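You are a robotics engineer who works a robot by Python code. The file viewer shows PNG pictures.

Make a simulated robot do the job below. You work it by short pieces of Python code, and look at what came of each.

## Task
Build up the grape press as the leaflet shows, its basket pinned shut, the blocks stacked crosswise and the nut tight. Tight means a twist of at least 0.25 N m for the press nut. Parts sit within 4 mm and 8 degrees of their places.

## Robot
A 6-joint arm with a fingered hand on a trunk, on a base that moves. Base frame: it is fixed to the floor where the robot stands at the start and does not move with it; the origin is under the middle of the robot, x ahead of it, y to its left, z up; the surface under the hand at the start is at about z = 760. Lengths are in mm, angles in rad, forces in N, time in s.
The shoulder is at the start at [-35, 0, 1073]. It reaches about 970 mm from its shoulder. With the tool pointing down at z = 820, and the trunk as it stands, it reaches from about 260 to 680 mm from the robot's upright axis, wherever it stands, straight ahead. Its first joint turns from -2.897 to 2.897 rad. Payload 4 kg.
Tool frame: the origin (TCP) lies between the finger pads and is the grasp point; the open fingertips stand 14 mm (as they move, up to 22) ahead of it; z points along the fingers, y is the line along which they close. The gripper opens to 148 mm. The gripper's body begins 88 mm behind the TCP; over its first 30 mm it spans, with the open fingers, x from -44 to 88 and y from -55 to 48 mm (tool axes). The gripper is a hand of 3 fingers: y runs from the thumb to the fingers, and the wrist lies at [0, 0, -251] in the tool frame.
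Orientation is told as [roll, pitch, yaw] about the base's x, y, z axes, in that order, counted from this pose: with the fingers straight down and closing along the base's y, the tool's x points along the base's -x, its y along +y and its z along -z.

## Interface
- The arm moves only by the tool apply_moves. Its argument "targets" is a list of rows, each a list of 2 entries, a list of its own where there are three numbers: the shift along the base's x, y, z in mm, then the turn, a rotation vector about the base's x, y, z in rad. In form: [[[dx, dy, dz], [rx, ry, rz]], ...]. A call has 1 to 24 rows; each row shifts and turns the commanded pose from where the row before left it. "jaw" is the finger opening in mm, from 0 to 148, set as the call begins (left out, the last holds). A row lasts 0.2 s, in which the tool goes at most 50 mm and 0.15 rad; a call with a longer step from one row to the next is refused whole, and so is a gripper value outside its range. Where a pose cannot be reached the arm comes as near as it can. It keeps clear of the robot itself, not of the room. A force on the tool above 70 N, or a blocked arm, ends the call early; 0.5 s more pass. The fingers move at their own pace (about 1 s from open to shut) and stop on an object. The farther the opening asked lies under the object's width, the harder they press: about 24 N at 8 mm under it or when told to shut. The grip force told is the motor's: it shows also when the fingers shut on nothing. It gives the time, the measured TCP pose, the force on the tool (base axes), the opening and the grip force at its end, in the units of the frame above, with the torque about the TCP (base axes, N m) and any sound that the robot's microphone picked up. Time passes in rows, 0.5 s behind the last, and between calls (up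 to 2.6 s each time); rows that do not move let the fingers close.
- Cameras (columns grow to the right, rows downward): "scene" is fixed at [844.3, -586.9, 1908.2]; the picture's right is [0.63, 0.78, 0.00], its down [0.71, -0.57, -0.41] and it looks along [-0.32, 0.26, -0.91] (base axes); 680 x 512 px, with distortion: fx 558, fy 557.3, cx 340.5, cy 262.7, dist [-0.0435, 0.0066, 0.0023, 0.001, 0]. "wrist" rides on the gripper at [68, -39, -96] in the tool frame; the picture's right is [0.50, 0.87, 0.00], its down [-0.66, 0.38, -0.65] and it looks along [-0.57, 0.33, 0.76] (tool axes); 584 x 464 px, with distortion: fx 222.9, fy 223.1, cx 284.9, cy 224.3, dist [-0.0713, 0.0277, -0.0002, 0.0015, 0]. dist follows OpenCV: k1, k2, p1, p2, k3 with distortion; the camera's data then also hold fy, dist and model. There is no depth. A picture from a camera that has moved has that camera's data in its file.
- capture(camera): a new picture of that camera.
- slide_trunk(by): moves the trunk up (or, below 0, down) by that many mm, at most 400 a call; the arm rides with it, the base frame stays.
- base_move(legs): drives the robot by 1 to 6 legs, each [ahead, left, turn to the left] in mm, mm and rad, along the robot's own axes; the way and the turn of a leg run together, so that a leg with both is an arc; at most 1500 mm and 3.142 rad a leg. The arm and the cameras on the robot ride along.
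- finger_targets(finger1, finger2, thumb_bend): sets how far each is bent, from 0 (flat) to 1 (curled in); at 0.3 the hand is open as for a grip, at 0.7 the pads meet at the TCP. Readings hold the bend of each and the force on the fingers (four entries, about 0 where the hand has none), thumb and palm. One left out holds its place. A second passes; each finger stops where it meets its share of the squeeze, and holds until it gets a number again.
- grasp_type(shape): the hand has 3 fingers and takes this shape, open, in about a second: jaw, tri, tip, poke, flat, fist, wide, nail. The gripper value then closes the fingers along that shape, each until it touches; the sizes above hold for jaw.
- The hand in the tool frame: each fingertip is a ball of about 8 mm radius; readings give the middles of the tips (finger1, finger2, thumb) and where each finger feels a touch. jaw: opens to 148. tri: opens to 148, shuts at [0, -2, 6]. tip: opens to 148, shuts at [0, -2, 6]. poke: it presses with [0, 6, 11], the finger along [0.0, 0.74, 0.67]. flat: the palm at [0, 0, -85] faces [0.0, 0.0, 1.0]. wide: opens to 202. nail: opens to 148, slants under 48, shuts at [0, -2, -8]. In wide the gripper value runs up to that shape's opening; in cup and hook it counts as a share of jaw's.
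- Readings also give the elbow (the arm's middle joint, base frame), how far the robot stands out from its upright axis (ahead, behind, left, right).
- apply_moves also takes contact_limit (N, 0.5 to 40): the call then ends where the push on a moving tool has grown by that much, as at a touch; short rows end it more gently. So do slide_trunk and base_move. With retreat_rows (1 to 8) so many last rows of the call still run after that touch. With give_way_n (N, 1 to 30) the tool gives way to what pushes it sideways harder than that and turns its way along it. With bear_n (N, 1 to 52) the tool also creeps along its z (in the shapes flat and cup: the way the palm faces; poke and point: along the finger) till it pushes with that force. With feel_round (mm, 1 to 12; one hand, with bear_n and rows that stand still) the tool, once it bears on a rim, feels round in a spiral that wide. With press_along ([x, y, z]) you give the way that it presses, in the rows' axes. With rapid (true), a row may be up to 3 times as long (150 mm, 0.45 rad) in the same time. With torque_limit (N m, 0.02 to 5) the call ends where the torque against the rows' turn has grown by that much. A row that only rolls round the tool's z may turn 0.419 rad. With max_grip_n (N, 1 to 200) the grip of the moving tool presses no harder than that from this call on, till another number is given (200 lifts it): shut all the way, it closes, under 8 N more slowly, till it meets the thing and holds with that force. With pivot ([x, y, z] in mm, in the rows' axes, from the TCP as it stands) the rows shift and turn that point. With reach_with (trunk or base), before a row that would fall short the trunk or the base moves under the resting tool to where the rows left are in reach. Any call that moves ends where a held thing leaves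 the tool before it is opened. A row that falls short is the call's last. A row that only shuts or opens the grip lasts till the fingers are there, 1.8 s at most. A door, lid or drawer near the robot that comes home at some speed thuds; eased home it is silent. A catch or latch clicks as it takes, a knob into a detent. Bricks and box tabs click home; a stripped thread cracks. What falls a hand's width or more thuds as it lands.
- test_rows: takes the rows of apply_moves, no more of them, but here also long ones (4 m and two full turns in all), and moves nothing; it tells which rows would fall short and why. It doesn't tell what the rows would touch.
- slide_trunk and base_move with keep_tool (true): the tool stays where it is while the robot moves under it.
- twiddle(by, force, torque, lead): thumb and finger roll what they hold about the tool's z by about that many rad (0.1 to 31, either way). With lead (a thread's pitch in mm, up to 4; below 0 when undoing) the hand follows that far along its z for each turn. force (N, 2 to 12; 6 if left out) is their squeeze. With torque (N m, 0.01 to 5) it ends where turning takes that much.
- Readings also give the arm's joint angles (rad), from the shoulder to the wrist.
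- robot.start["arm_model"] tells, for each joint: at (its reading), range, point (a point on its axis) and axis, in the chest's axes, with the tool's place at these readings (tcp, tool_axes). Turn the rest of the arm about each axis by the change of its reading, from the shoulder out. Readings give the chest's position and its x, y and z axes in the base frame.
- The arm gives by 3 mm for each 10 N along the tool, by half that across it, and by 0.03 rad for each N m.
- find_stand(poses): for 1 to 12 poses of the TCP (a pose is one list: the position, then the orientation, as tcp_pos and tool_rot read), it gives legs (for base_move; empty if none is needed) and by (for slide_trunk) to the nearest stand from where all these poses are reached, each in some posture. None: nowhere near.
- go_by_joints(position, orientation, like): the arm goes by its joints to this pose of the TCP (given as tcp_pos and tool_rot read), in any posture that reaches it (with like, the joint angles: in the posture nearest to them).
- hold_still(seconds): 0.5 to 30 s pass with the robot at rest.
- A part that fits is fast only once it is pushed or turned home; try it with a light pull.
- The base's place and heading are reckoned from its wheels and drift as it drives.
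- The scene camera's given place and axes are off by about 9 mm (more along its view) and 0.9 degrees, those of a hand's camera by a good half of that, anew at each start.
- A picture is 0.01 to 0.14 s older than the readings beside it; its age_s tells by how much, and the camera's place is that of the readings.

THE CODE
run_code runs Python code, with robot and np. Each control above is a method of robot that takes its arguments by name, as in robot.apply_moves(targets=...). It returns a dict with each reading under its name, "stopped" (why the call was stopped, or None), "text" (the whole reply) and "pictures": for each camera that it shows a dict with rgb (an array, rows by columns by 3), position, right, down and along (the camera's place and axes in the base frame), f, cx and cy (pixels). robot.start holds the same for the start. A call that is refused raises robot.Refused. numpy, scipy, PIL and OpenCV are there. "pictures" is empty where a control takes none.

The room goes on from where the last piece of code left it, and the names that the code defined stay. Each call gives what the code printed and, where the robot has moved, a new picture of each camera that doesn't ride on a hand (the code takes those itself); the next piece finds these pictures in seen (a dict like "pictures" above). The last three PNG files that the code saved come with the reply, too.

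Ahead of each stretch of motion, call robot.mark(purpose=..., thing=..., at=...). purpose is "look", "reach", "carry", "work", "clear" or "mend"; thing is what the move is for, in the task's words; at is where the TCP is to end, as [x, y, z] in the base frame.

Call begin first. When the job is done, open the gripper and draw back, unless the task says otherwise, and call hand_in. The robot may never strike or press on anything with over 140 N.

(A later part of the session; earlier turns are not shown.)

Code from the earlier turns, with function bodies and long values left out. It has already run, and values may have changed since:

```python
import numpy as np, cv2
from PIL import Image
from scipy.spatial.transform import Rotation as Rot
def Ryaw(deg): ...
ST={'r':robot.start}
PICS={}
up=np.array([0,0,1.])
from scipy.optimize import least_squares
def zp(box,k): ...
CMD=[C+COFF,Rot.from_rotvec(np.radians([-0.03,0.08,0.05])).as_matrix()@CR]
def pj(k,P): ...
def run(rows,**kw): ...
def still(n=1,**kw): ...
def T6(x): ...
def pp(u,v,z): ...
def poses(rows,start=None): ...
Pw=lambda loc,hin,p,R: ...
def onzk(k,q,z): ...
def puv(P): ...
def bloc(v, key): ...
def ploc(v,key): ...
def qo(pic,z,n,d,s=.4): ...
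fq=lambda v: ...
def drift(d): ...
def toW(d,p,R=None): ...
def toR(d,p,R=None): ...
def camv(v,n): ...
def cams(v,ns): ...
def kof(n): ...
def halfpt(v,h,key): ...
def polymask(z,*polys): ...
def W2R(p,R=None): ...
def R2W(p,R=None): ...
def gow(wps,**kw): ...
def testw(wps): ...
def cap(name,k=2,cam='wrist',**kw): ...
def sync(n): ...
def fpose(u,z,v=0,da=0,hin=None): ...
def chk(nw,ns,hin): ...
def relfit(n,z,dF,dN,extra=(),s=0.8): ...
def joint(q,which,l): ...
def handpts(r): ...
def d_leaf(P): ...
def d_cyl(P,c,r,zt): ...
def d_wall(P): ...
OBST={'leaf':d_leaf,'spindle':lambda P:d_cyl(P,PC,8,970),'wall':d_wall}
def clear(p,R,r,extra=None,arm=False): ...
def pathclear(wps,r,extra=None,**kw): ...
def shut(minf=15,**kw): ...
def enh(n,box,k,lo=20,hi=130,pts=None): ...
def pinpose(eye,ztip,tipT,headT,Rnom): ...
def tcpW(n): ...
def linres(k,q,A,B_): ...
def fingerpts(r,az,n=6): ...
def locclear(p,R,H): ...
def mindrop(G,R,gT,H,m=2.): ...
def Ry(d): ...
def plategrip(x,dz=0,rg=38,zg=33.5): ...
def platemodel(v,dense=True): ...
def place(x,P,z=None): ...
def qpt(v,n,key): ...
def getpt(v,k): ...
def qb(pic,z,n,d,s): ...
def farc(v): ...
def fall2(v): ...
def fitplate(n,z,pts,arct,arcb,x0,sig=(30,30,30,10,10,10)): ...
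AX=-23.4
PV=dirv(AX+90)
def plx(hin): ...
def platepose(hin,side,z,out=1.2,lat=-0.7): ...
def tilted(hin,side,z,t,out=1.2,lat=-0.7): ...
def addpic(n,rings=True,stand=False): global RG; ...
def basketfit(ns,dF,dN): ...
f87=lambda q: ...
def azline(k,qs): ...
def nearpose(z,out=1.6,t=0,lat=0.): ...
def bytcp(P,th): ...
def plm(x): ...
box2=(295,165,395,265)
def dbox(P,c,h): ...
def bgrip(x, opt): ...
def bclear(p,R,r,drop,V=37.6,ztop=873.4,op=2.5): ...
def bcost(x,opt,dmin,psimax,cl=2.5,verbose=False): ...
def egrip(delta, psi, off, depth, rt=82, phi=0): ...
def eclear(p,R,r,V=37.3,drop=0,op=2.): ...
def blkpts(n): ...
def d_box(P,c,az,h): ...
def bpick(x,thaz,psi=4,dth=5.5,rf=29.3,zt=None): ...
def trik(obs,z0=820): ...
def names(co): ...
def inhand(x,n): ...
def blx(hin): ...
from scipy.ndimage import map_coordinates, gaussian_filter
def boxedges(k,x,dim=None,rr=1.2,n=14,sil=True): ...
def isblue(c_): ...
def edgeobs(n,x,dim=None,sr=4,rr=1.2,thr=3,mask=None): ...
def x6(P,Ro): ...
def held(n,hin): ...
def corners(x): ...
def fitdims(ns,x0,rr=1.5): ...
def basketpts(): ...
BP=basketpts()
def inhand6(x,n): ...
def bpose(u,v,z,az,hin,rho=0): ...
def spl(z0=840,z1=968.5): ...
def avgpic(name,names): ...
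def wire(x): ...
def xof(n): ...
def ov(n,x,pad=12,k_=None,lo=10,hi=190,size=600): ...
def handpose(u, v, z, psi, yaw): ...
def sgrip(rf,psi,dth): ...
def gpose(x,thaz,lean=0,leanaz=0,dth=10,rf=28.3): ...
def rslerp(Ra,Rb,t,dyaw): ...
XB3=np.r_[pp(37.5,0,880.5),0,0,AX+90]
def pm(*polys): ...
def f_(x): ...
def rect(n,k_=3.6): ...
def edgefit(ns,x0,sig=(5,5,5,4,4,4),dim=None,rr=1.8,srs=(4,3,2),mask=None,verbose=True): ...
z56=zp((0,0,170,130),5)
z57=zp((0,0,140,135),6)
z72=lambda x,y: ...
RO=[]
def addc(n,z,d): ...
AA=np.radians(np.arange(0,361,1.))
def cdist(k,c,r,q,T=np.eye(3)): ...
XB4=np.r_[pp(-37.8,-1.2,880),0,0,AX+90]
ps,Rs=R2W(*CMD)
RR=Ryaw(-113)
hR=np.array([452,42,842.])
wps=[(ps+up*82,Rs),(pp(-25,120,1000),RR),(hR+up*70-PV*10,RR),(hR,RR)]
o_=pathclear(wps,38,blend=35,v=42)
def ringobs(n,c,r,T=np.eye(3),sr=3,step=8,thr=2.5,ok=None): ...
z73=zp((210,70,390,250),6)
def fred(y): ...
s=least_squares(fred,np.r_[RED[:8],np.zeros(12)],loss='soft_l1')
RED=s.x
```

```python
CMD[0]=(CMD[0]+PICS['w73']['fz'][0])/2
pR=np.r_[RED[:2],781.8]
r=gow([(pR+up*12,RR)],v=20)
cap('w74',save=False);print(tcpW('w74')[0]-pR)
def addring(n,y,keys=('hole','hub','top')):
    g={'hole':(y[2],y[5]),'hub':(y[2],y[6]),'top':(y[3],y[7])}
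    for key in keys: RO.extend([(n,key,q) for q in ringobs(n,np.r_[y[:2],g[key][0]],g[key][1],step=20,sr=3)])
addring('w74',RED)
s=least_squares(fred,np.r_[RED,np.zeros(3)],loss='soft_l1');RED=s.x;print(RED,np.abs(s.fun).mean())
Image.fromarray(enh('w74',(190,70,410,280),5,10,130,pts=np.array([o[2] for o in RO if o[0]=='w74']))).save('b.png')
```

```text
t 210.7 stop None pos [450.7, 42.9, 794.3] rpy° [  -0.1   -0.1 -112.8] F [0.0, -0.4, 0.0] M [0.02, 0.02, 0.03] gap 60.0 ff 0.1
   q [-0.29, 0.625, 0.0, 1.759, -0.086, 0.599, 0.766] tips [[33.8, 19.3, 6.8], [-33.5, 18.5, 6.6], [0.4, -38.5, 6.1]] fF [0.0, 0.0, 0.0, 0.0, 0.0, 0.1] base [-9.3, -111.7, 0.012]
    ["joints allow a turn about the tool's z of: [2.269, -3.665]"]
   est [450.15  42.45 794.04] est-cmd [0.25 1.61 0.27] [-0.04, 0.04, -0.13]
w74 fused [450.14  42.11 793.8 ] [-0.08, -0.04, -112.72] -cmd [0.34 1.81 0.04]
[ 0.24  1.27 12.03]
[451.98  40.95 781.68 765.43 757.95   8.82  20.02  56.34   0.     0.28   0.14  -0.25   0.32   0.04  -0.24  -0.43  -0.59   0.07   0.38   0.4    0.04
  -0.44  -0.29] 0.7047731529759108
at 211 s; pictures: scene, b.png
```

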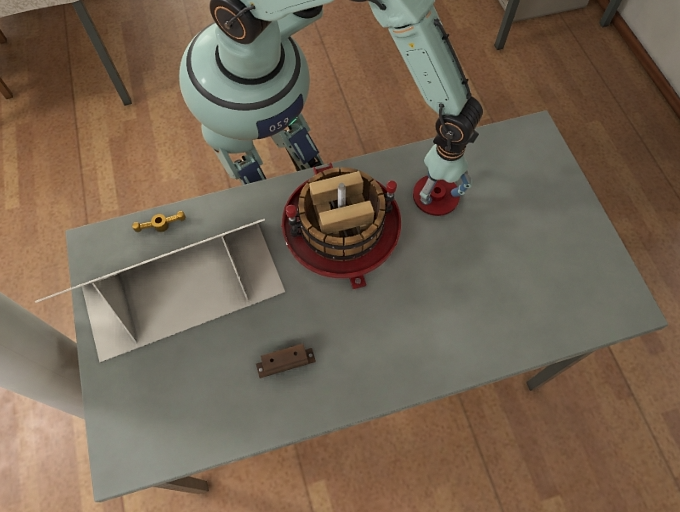

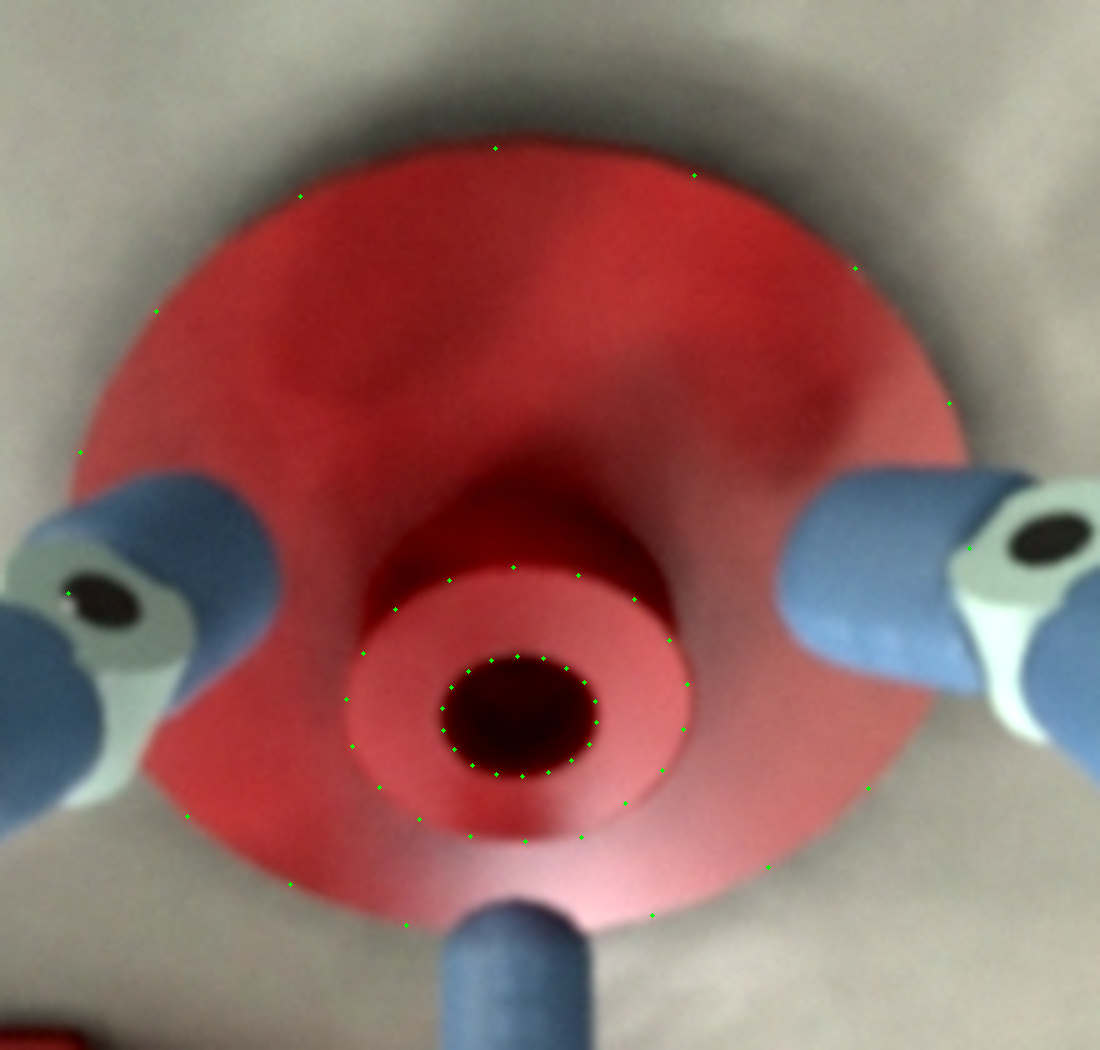

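```python
tgt=np.r_[RED[:2]+RED[-3:-1],781.2];d_=tgt-tcpW('w74')[0];print(d_)
r=run([[(d_*w_).tolist(),[0,0,0]] for w_ in(.4,.35,.25)],contact_limit=3.)
r=shut(minf=15,max_grip_n=22)
cap('w75')
```

```text
[ -0.21  -1.97 -12.63]
t 212.0 stop stopped in row 3: the force on the tool changed by as much as was asked; the commanded pose now lies on the row's line, as far along as the tool got pos [450.7, 37.5, 783.0] rpy° [   0.    -0.1 -112.7] F [-0.1, -0.4, 1.0] M [-0.04, -0.02, 0.02] gap 60.1 ff 0.1
   q [-0.284, 0.646, 0.0, 1.759, -0.089, 0.576, 0.763] tips [[33.8, 19.3, 6.8], [-33.5, 18.5, 6.6], [0.4, -38.5, 6.1]] fF [0.0, 0.7, 0.0, 0.1, 0.0, 0.0] base [-9.3, -111.7, 0.012]
    ['touch: [-, [-33.2, 20.1, 15.5], -]', "joints allow a turn about the tool's z of: [2.269, -3.665]", "stopped in row 3: the force on the tool changed by as much as was asked; the commanded pose now lies on the row's line, as far along as the tool got"]
   est [450.41  38.23 782.88] est-cmd [0. 0. 0.] [0.0, 0.0, 0.0]
t 213.3 stop None pos [450.9, 37.8, 783.0] rpy° [  -0.1   -0.1 -112.7] F [0.4, 0.5, 1.4] M [-0.01, -0.02, 0.02] gap 38.7 ff 0.3
   q [-0.284, 0.646, 0.0, 1.759, -0.087, 0.576, 0.761] tips [[22.9, 13.6, 5.2], [-22.6, 13.1, 5.7], [-0.3, -26.8, 6.2]] fF [1.1, 1.3, 0.1, 0.1, 0.7, 0.0] base [-9.3, -111.7, 0.012]
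    ['mean force: [-0.09, -0.05, 0.5]', 'touch: [[18.1, 11.6, 9.2], [-16.8, 11.9, 11.1], [-1.2, -19.9, 7.0]]', "joints allow a turn about the tool's z of: [2.269, -3.665]"]
   est [450.52  38.55 782.83] est-cmd [ 0.1   0.32 -0.05] [0.04, 0.04, 0.01]
t 213.9 stop None pos [450.7, 37.9, 782.7] rpy° [  -0.1   -0.1 -112.7] F [0.8, 1.1, 0.1] M [0.02, 0.0, 0.03] gap 36.5 ff 15.5
   q [-0.284, 0.648, 0.0, 1.761, -0.087, 0.576, 0.763] tips [[21.6, 12.4, 5.2], [-20.0, 10.8, 4.9], [0.0, -25.3, 4.9]] fF [12.6, 12.6, 0.1, 0.0, 12.6, 0.0] base [-9.3, -111.7, 0.012]
    ['mean force: [0.21, -0.21, 0.09]', 'touch: [[16.8, 10.5, 4.9], [-15.7, 8.8, 5.5], [-0.1, -20.1, 6.2]]', "joints allow a turn about the tool's z of: [2.269, -3.665]"]
   est [449.71  38.43 782.04] est-cmd [-0.71  0.2  -0.84] [0.01, 0.15, -0.04]
w75 fused [450.43  38.64 782.3 ] [-0.11, -0.08, -112.69] -cmd [ 0.02  0.59 -0.83]
at 214 s; pictures: scene, w75.png
```

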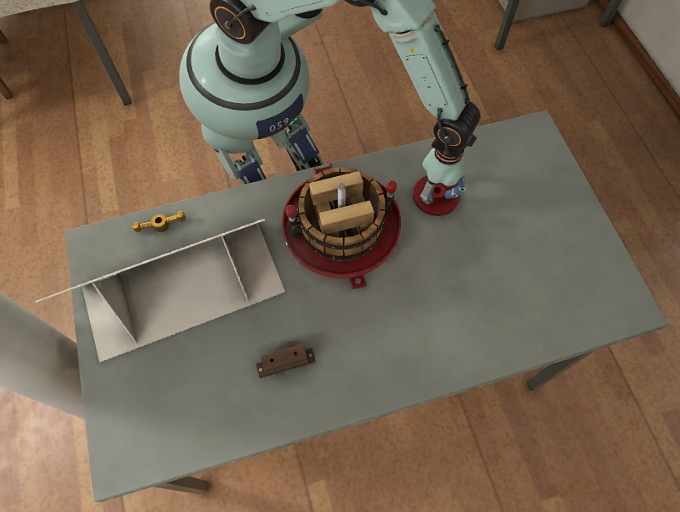

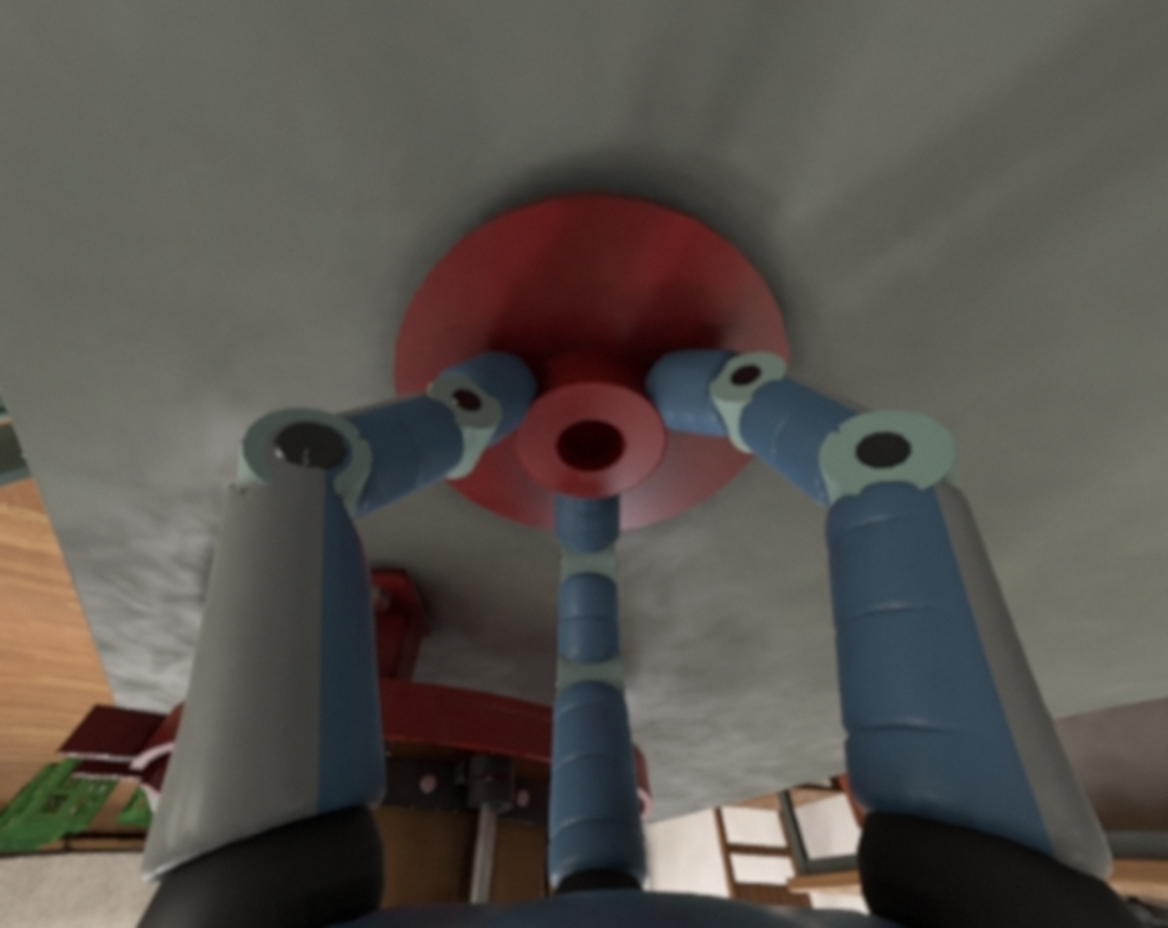

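```python
RG_={'hole':(0,RED[5]),'hub':(0,RED[6]),'top':(RED[3]-RED[2],RED[7])}
def ringfit(n,x0,G,srs=(4,2.5),sig=(3,3,3,3,3),ok=None,step=8):
    x0=np.array(x0[:5],float);x=x0.copy();k=kof(n)
    for sr in srs:
        T=T6(np.r_[x,0]);O=[(key,q) for key,(dz,r_) in G.items() for q in ringobs(n,x[:3]+T[:,2]*dz,r_,T,sr=sr,ok=ok,step=step)]
        def f(y):
            T=T6(np.r_[y,0]);e=np.array([cdist(k,y[:3]+T[:,2]*G[key][0],G[key][1],q,T)/.5 for key,q in O]);return np.r_[np.sign(e)*1.5*np.sqrt(np.log1p((e/1.5)**2)),(y-x0)/np.array(sig)]
        s=least_squares(f,x,x_scale=1.);x=s.x
    print(n,'n',len(O),'uvz',puv(x[:3]).round(2),'tilt',x[3:].round(2),'med',np.median(np.abs(s.fun[:-5])).round(2));return np.r_[x,0],O
xr,O=ringfit('w75',np.r_[RED[:3],0,0],RG_);HR=inhand6(xr,'w75');print(HR[0],HR[1][:,2])
def rpose(z,yaw,hin,du=0,dv=0):
    """tool pose with the held part's axis upright on the spindle, its top centre at z"""
    R=Ryaw(yaw);a=R@hin[1][:,2];R=Rot.from_rotvec(np.cross(a,up)).as_matrix()@R;return pp(du,dv,z)-R@hin[0],R
def redx(hin): return np.c_[np.vstack([np.c_[56.5*np.cos(AA[::10]),56.5*np.sin(AA[::10]),np.full(37,z_)] for z_ in(-24,-16)]+[np.c_[30*np.cos(AA[::10]),30*np.sin(AA[::10]),np.full(37,-24)],[[0,0,-24]]])@hin[1].T+hin[0],np.zeros(112)]
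ps,Rs=R2W(*CMD);ph,Rh=rpose(968.5+24+11,-113,HR)
wps=[(ps+up*150,Rs),(pp(-15,150,1005),Rh),(ph+up*14+PV*35,Rh),(ph,Rh)]
o_=pathclear(wps,26,redx(HR),blend=35,v=36)
if min(o_[k_] for k_ in('spindle','wall','leaf','pins','l2'))>7 and ST['r']['finger_force']>12:
    robot.mark(purpose='carry',thing='red plate',at=W2R(*rpose(946,-113,HR))[0].tolist())
    r=gow(wps,blend=35,v=36)
    cap('w76');cap('s76',3,'scene',save=False)
    pt,Rt=tcpW('w76');xr,O=ringfit('w76',np.r_[pt+Rt@HR[0],0,0],RG_);print(inhand6(xr,'w76')[0],inhand6(xr,'w76')[1][:,2])
    Image.fromarray(enh('w76',(140,60,450,330),4,10,190,pts=np.vstack([pj(kof('w76'),np.vstack([BP,corners(XB3),corners(XB4)])),[q for _,q in O]]))).save('a.png')
```

```text
w75 n 111 uvz [-35.32 247.08 781.49] tilt [ 0.07 -0.13] med 0.45
[ 0.58 -0.36  0.83] [-0. -0. -1.]
14 rows, clearances {'leaf': 113.69, 'spindle': 9.5, 'wall': 67.11, 'pins': 30.57, 'pillar': 605.9, 'rack': 288.36, 'l1': 102.52, 'l2': 57.0, 'arm': 235.99, 'q4': 1.74, 'q7': 2.24}
t 217.2 stop None pos [390.0, -201.0, 1002.1] rpy° [  -0.1    0.  -112.6] F [0.3, -0.7, -7.0] M [-0.01, -0.02, 0.04] gap 36.6 ff 22.5
   q [0.236, 0.108, 0.0, 1.916, 0.049, 0.955, 0.147] tips [[21.7, 12.6, 5.6], [-20.0, 10.8, 4.9], [0.0, -25.3, 4.9]] fF [18.3, 18.7, 0.1, 0.1, 18.5, 0.0] base [-9.3, -111.7, 0.012]
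    ['touch: [[18.0, 10.1, 5.4], [-15.0, 8.7, 4.7], [-0.7, -20.1, 5.0]]', "joints allow a turn about the tool's z of: [2.793, -3.142]"]
   est [ 389.11 -200.77 1002.06] est-cmd [ 2.38  1.78 -2.38] [0.15, -0.16, -0.02]
w76 fused [ 388.88 -200.31 1002.32] [-0.1, 0.02, -112.63] -cmd [ 2.14  2.24 -2.13]
w76 n 102 uvz [   0.97    3.37 1001.25] tilt [-0.65  0.39] med 0.44
[ 1.05 -0.48  0.96] [ 0.01  0.   -1.  ]
at 217 s; pictures: scene, w76.png, a.png
```

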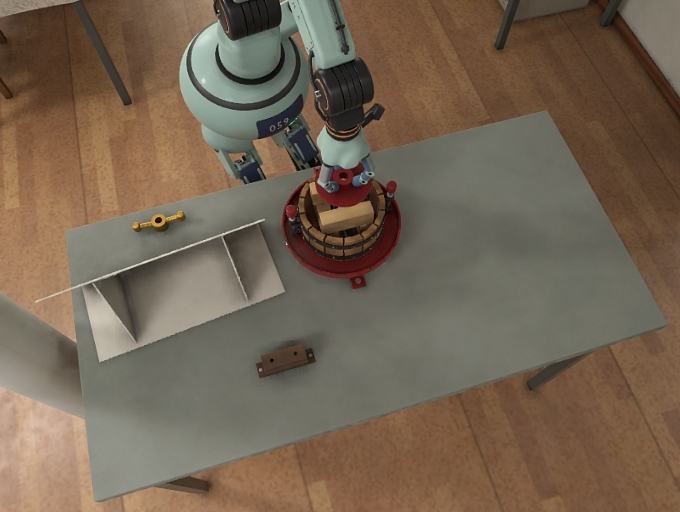

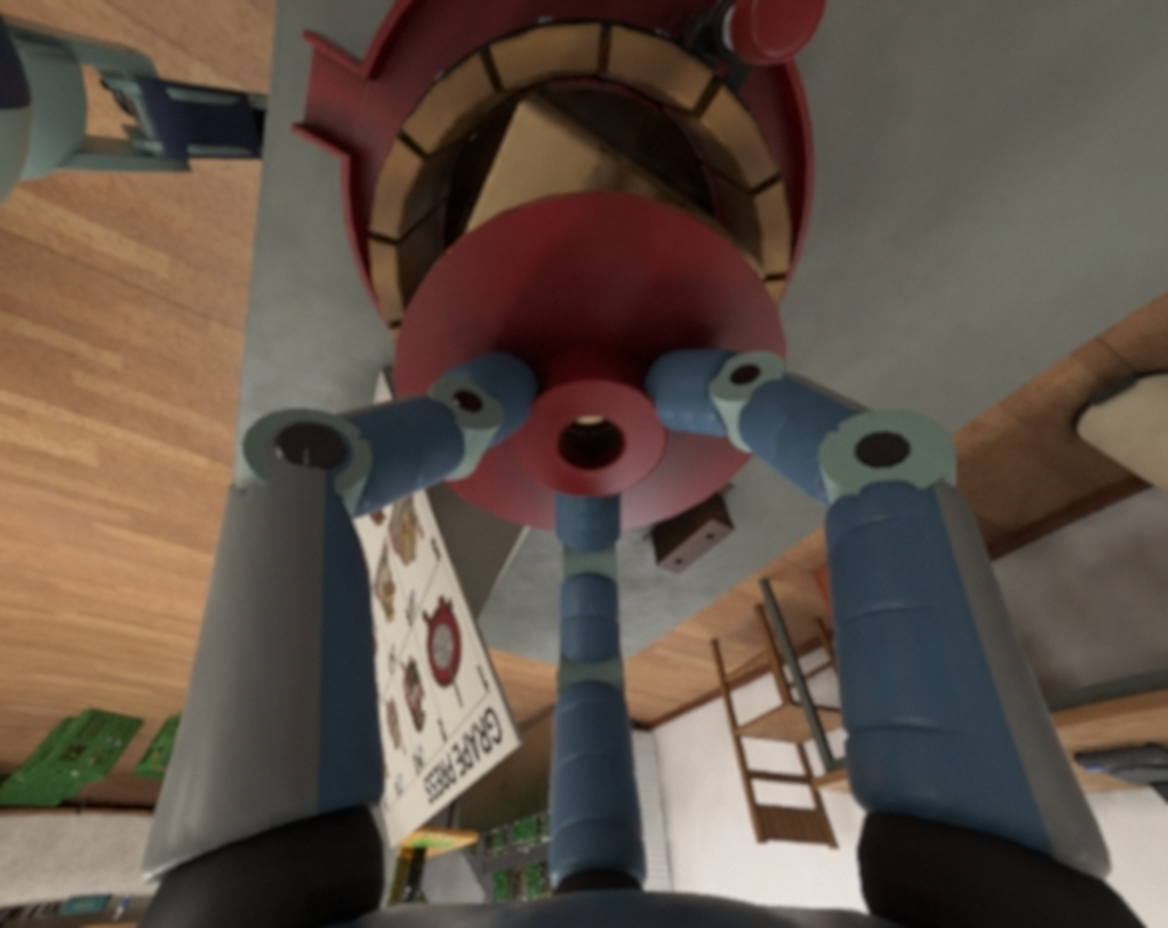

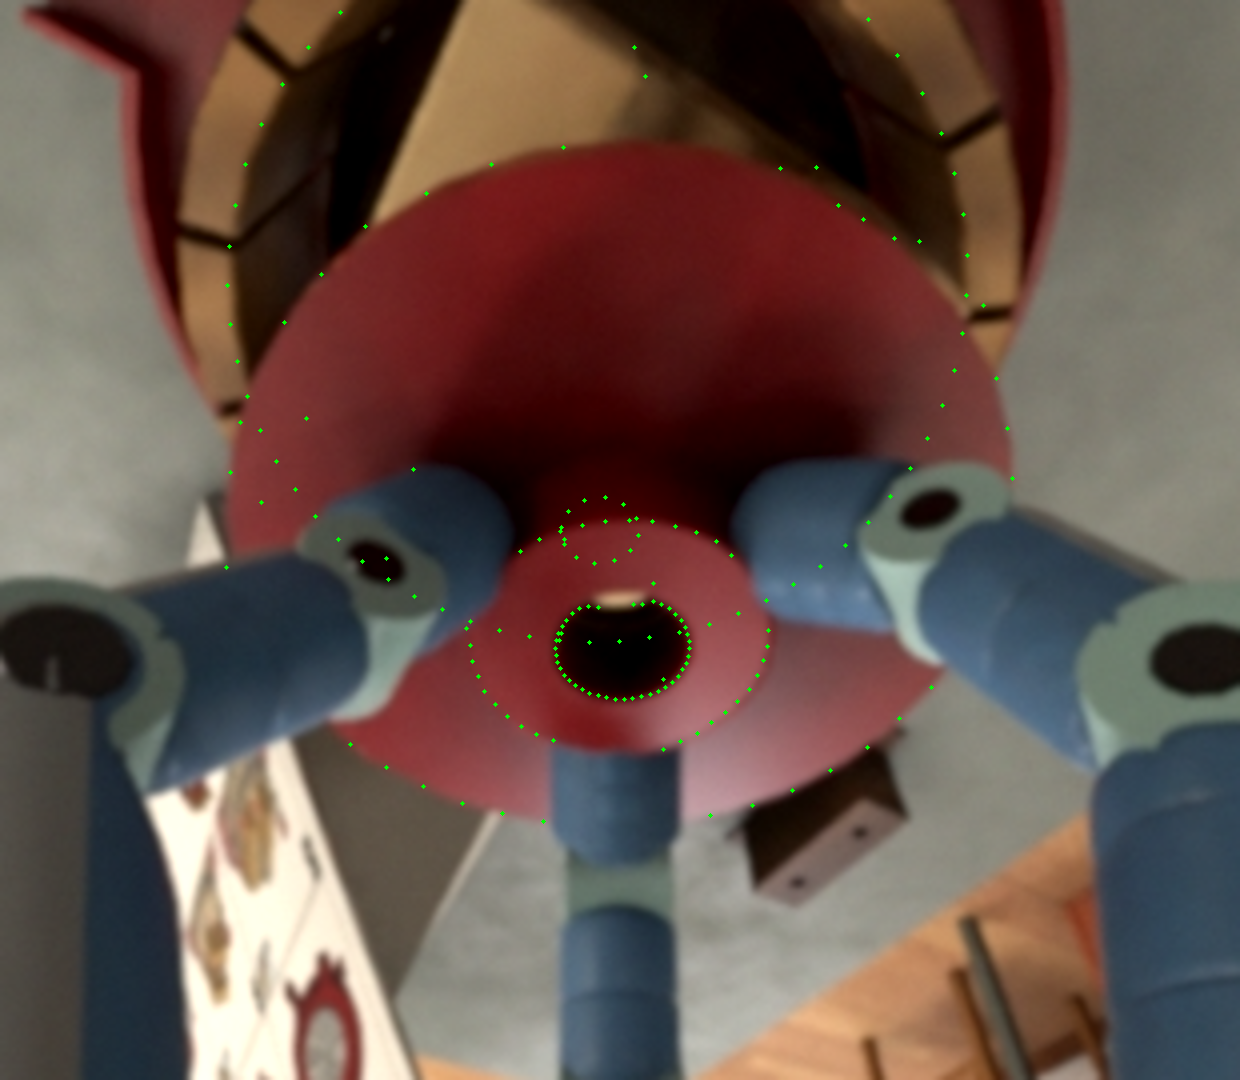

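```python
HR=inhand6(xr,'w76');sync('w76')
q_=rpose(968.5+24+3,-113,HR,0.2,0.4)
r=gow([q_],v=4,ease=False,contact_limit=3)
cap('w77',save=False);cap('s77',3,'scene',save=False)
pt,Rt=tcpW('w77');xr,O=ringfit('w77',np.r_[pt+Rt@HR[0],0,0],RG_,srs=(2.5,))
def redpts(x): T=T6(x);return np.vstack([x[:3]+np.c_[r_*np.cos(AA[::10]),r_*np.sin(AA[::10]),np.full(37,dz)]@T.T for dz,r_ in RG_.values()])
Image.fromarray(enh('w77',(140,0,450,270),4,10,190,pts=pj(kof('w77'),np.vstack([BP[12:],corners(XB3),corners(XB4)])))).save('a.png')
Image.fromarray(enh('s77',(300,150,390,240),10,10,170,pts=pj(kof('s77'),redpts(xr)))).save('b.png')
```

```text
t 218.0 stop None pos [386.7, -202.6, 997.9] rpy° [   0.1    0.4 -112.6] F [-0.6, 0.2, -6.7] M [0.01, 0.0, -0.01] gap 36.6 ff 21.4
   q [0.246, 0.108, 0.0, 1.936, 0.059, 0.934, 0.129] tips [[21.7, 12.6, 5.6], [-20.0, 10.8, 4.9], [0.0, -25.3, 4.9]] fF [18.3, 18.7, 0.1, 0.0, 18.5, 0.0] base [-9.3, -111.7, 0.012]
    ['touch: [[18.3, 9.7, 5.0], [-14.8, 9.3, 4.6], [-0.4, -20.0, 5.1]]', "joints allow a turn about the tool's z of: [2.793, -3.142]"]
   est [ 385.69 -202.61  997.12] est-cmd [-1.3   0.15  0.57] [-0.36, 0.16, 0.02]
w77 fused [ 386.38 -202.52  996.66] [0.04, 0.4, -112.59] -cmd [-0.88  0.34  0.14]
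w77 n 104 uvz [ -0.43   0.27 995.44] tilt [-0.49  0.08] med 0.52
at 218 s; pictures: scene, a.png, b.png
```

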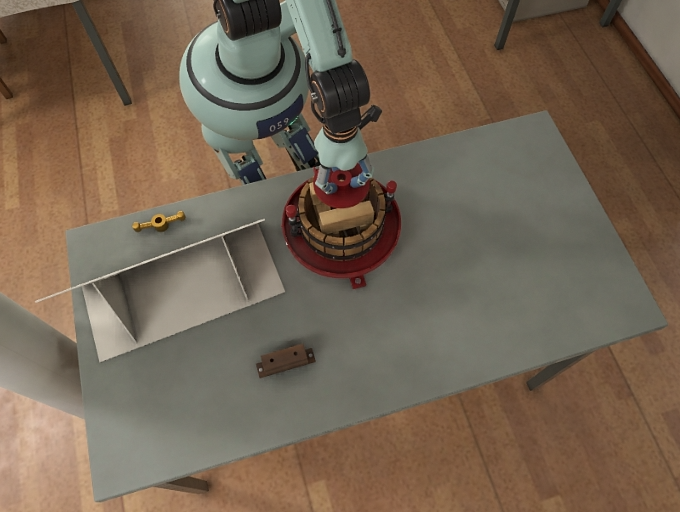

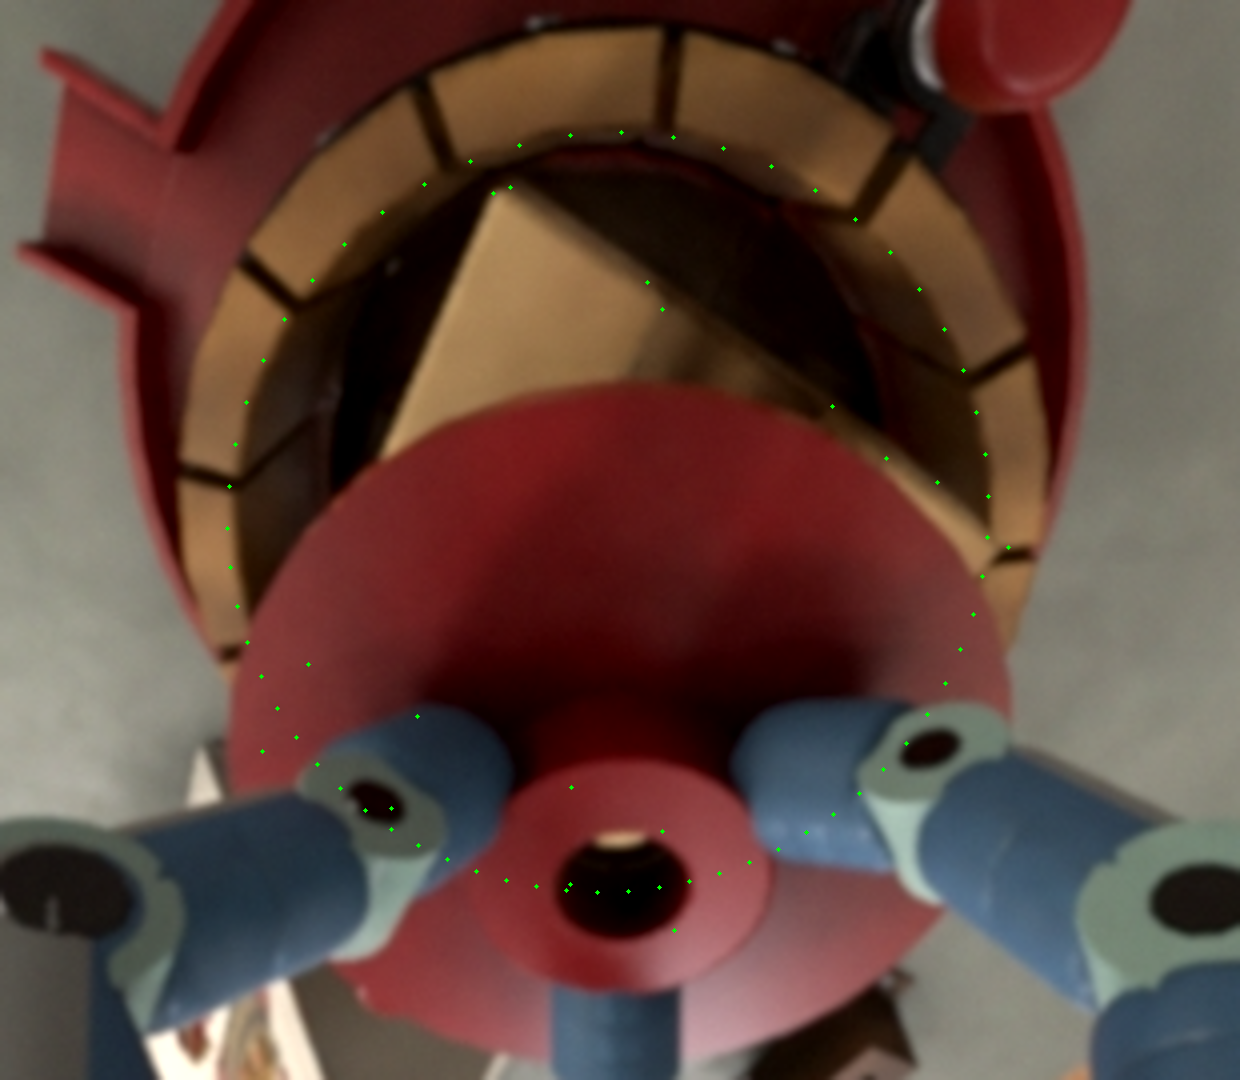

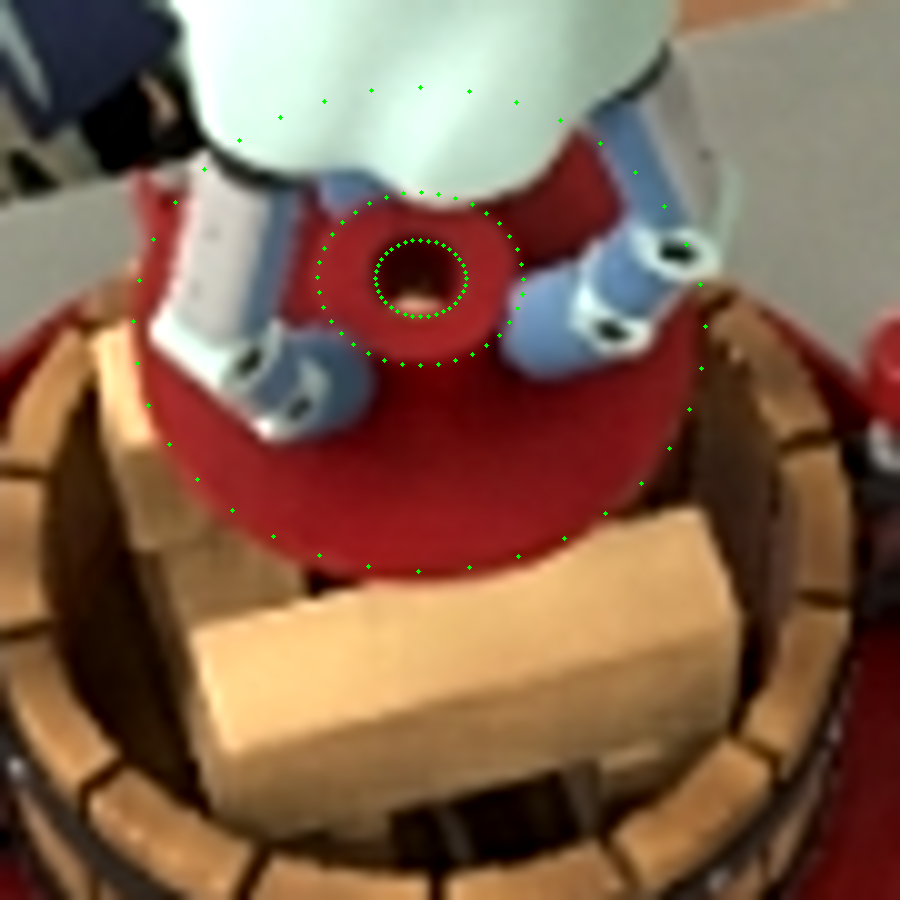

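```python
rows=[[[0,0,-3.],[0,0,0]]]*2+[[[0,0,-4.5],[0,0,0]]]*8+[[[0,0,-2.],[0,0,0]]]*6
r=run(rows,contact_limit=6.,give_way_n=2.5)
cap('w78');cap('s78',3,'scene',save=False)
pt,Rt=tcpW('w78');xr,O=ringfit('w78',np.r_[pt+Rt@HR[0],0,0],{k_:RG_[k_] for k_ in('hub','top')},srs=(2.5,))
```

```text
t 221.8 stop stopped in row 16: the force on the tool changed by as much as was asked; the commanded pose now lies on the row's line, as far along as the tool got pos [387.0, -203.4, 947.2] rpy° [   0.1    0.4 -112.6] F [-0.4, -0.5, -4.8] M [0.03, 0.0, 0.03] gap 36.6 ff 21.9
   q [0.243, 0.185, 0.0, 1.991, 0.066, 0.799, 0.122] tips [[20.5, 12.1, 4.4], [-20.0, 10.8, 4.9], [0.0, -25.3, 4.9]] fF [19.0, 19.2, 0.0, 0.1, 18.9, 0.1] base [-9.3, -111.7, 0.012]
    ['touch: [[16.4, 9.7, 5.0], [-16.1, 8.6, 5.5], [0.2, -20.3, 5.6]]', "joints allow a turn about the tool's z of: [2.793, -3.142]", "stopped in row 16: the force on the tool changed by as much as was asked; the commanded pose now lies on the row's line, as far along as the tool got"]
   est [ 386.41 -203.53  946.92] est-cmd [0. 0. 0.] [0.0, 0.0, 0.0]
w78 fused [ 386.46 -203.4   947.19] [0.04, 0.45, -112.62] -cmd [0.08 0.19 0.38]
w78 n 60 uvz [ -0.1   -0.65 946.23] tilt [-0.12 -0.53] med 0.7
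at 222 s; pictures: scene, w78.png
```

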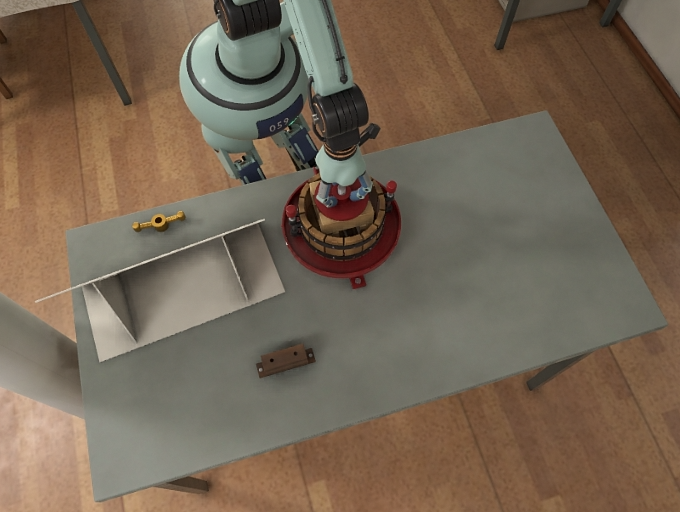

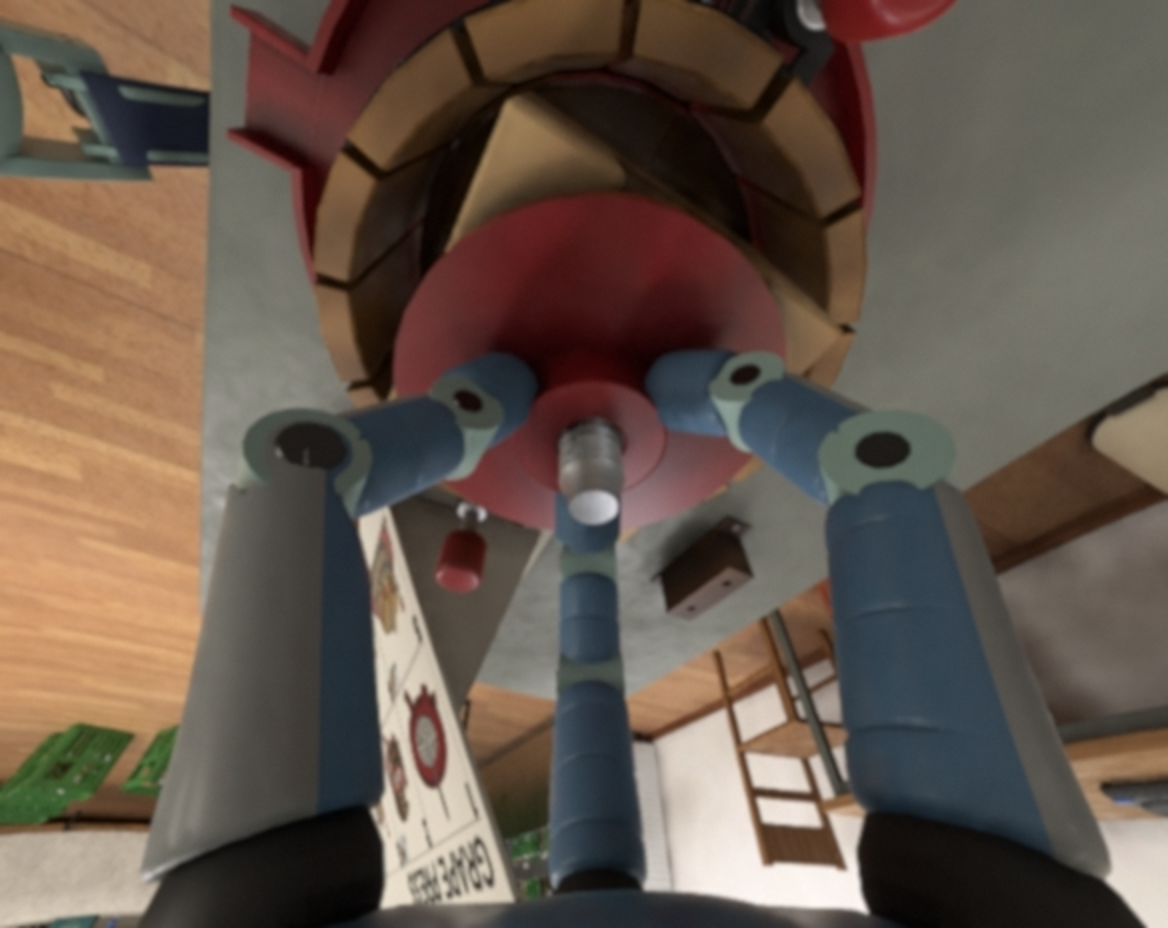

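```python
robot.mark(purpose='clear',thing='red plate',at=(CMD[0]+up*60).tolist())
r=still(1,jaw=56)
cap('w79',save=False);cap('s79',3,'scene',save=False)
xr,O=ringfit('w79',xr,{k_:RG_[k_] for k_ in('hub','top')},srs=(2.5,))
Pn=pp(-135,-398,790)
for n_ in PICS:
    if n_[0]=='w':
        k=kof(n_);q=pj(k,Pn)[0]
        if (Pn-k['position'])@k['along']>0 and 10<q[0]<574 and 10<q[1]<454 and np.linalg.norm(Pn-k['position'])<420: print(n_,q.round(),round(np.linalg.norm(Pn-k['position'])),puv(k['position']).round())
Image.fromarray(np.hstack([enh('w67',(215,245,290,325),10,10,190),enh('w69',(205,285,280,365),10,10,190)])).save('a.png')
Image.fromarray(enh('s79',(125,200,195,245),16,10,190)).save('b.png')
```

```text
t 222.9 stop None pos [387.0, -203.4, 947.2] rpy° [   0.1    0.4 -112.6] F [0.2, 0.0, 0.7] M [-0.02, 0.01, 0.0] gap 58.0 ff 0.1
   q [0.243, 0.187, 0.0, 1.991, 0.066, 0.799, 0.124] tips [[30.6, 17.9, 5.3], [-31.0, 17.9, 5.9], [-0.1, -35.8, 5.0]] fF [0.0, 0.3, 0.1, 0.0, 0.0, 0.1] base [-9.3, -111.7, 0.012]
    ['mean force: [-0.02, 0.07, -0.66]', "joints allow a turn about the tool's z of: [2.793, -3.142]"]
   est [ 386.25 -203.47  946.58] est-cmd [-0.15  0.05 -0.35] [0.01, 0.05, -0.06]
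w79 fused [ 386.38 -203.36  947.03] [0.02, 0.44, -112.66] -cmd [-0.03  0.23  0.15]
w79 n 72 uvz [ -0.13  -0.66 946.06] tilt [ 0.08 -0.43] med 0.71
w67 [254. 297.] 296 [-161. -145.  942.]
w68 [249. 341.] 273 [-161. -144.  887.]
w69 [249. 341.] 273 [-161. -145.  887.]
at 223 s; pictures: scene, a.png, b.png
```

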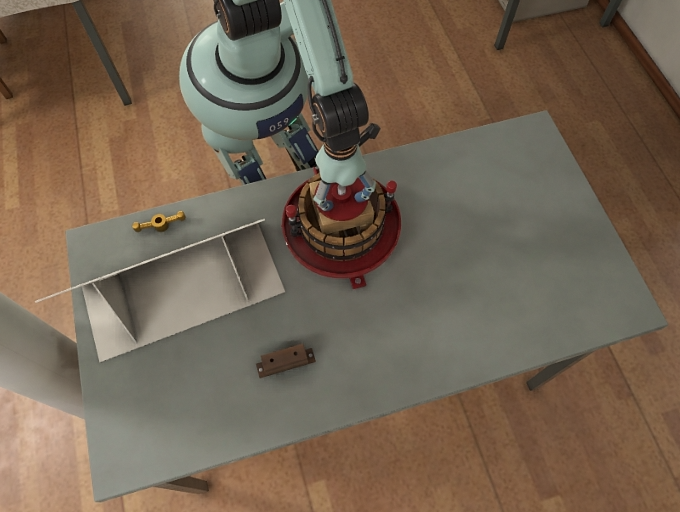

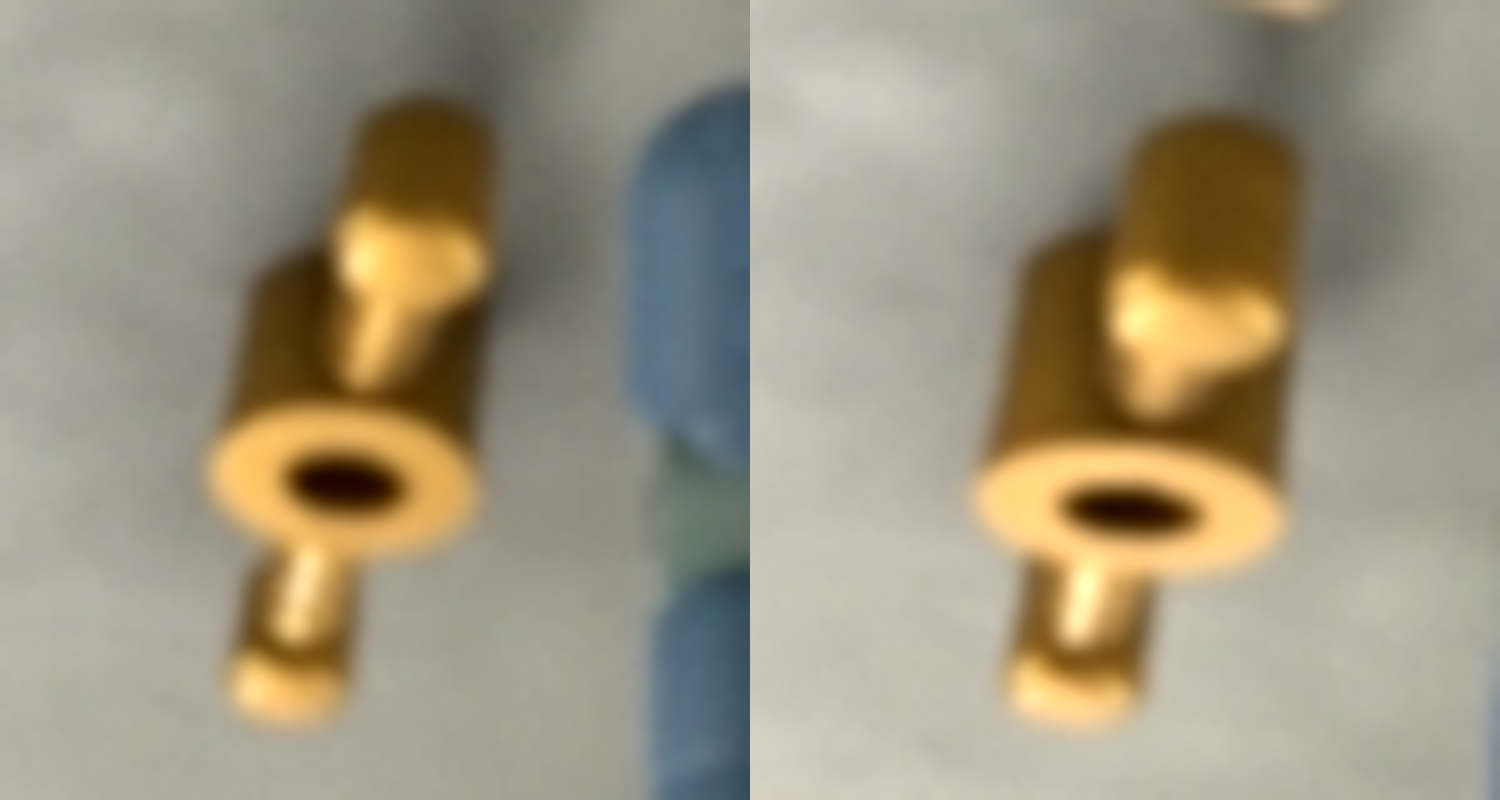

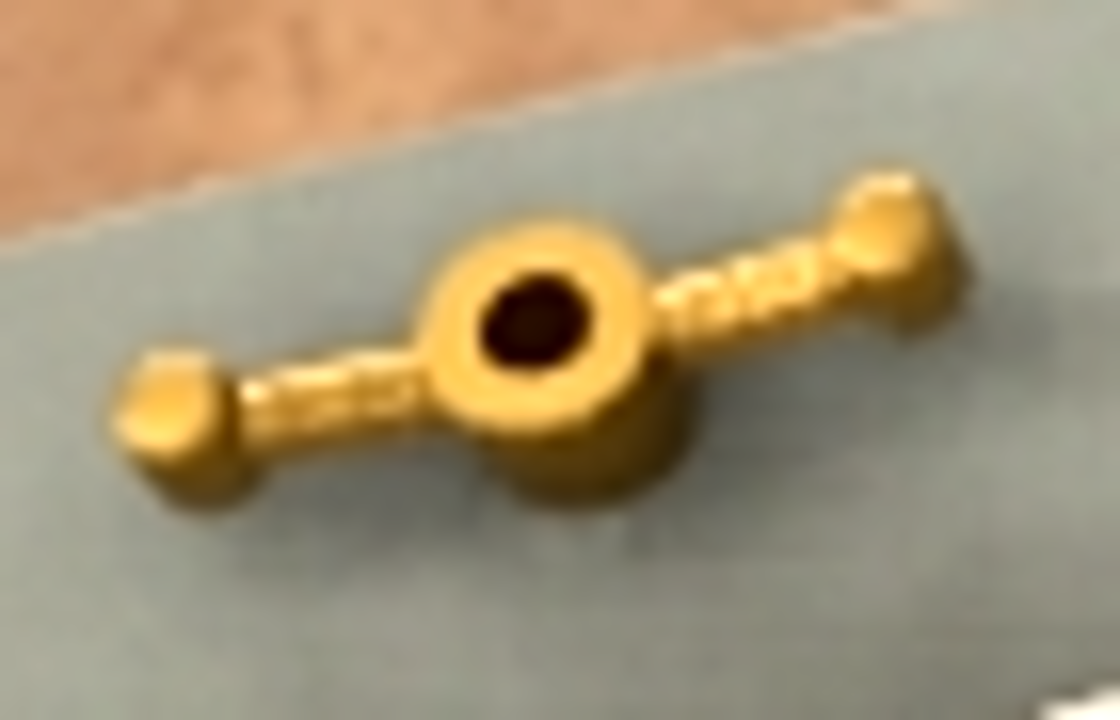

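```python
za=zp((215,245,290,325),10);zb=lambda x,y:zp((205,285,280,365),10)(x-750,y);zc=zp((125,200,195,245),16)
NP={}
for key,a,b,c_ in [('hole',(345,482),(1131,510),(535,321)),('k+',(411,258),(1198,322),(884,222)),('k-',(289,692),(1074,696),(168,404))]:
    P,e=trik([('w67',np.array(za(*a))),('w69',np.array(zb(*b))),('s79',np.array(zc(*c_)))],790);NP[key]=P;print(key,P,puv(P),e.round(1))
print(np.linalg.norm(NP['k+']-NP['k-']),np.degrees(np.arctan2(*(NP['k+']-NP['k-'])[1::-1]))-AX)
d67=(NP['hole']-kof('w69')['position'])@kof('w69')['along'];print('hub dia',(1287-974)/10*d67/222.9*1.02,'hole',(1204-1058)/10*d67/222.9*1.02)
d2=(NP['k+']-kof('w69')['position'])@kof('w69')['along'];print('knob dia',(1297-1118)/10*d2/222.9*1.02)
G_=[]
for z_,r_ in((0,17),(-35,17),(0,7.7)): G_.append(NP['hole']+np.c_[r_*np.cos(AA[::15]),r_*np.sin(AA[::15]),np.full(25,z_)])
for kk in('k+','k-'):
    for z_ in(0,-22): G_.append(NP[kk]+np.c_[8.3*np.cos(AA[::30]),8.3*np.sin(AA[::30]),np.full(13,z_)])
G_=np.vstack(G_)
Image.fromarray(np.hstack([enh('w67',(215,245,290,325),10,10,190,pts=pj(kof('w67'),G_)),enh('w69',(205,285,280,365),10,10,190,pts=pj(kof('w69'),G_))])).save('a.png')
Image.fromarray(enh('s79',(125,200,195,245),16,10,190,pts=pj(kof('s79'),G_))).save('b.png')
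```

```text
hole [  97.14 -512.38  783.66] [-142.11 -400.68  783.66] [-0.4 -0.2  0.3  0.1 -0.1  0. ]
k+ [ 117.85 -464.68  786.49] [-142.06 -348.67  786.49] [-0.4 -0.2  0.3  0.1 -0.   0. ]
k- [  76.15 -560.72  786.25] [-142.18 -453.38  786.25] [-0.4 -0.2  0.4  0.1 -0.1 -0. ]
104.70666531931698 89.92983082416552
hub dia 34.818434235785084 hole 16.241186576436494
knob dia 17.04644066799992
at 223 s; pictures: a.png, b.png
```

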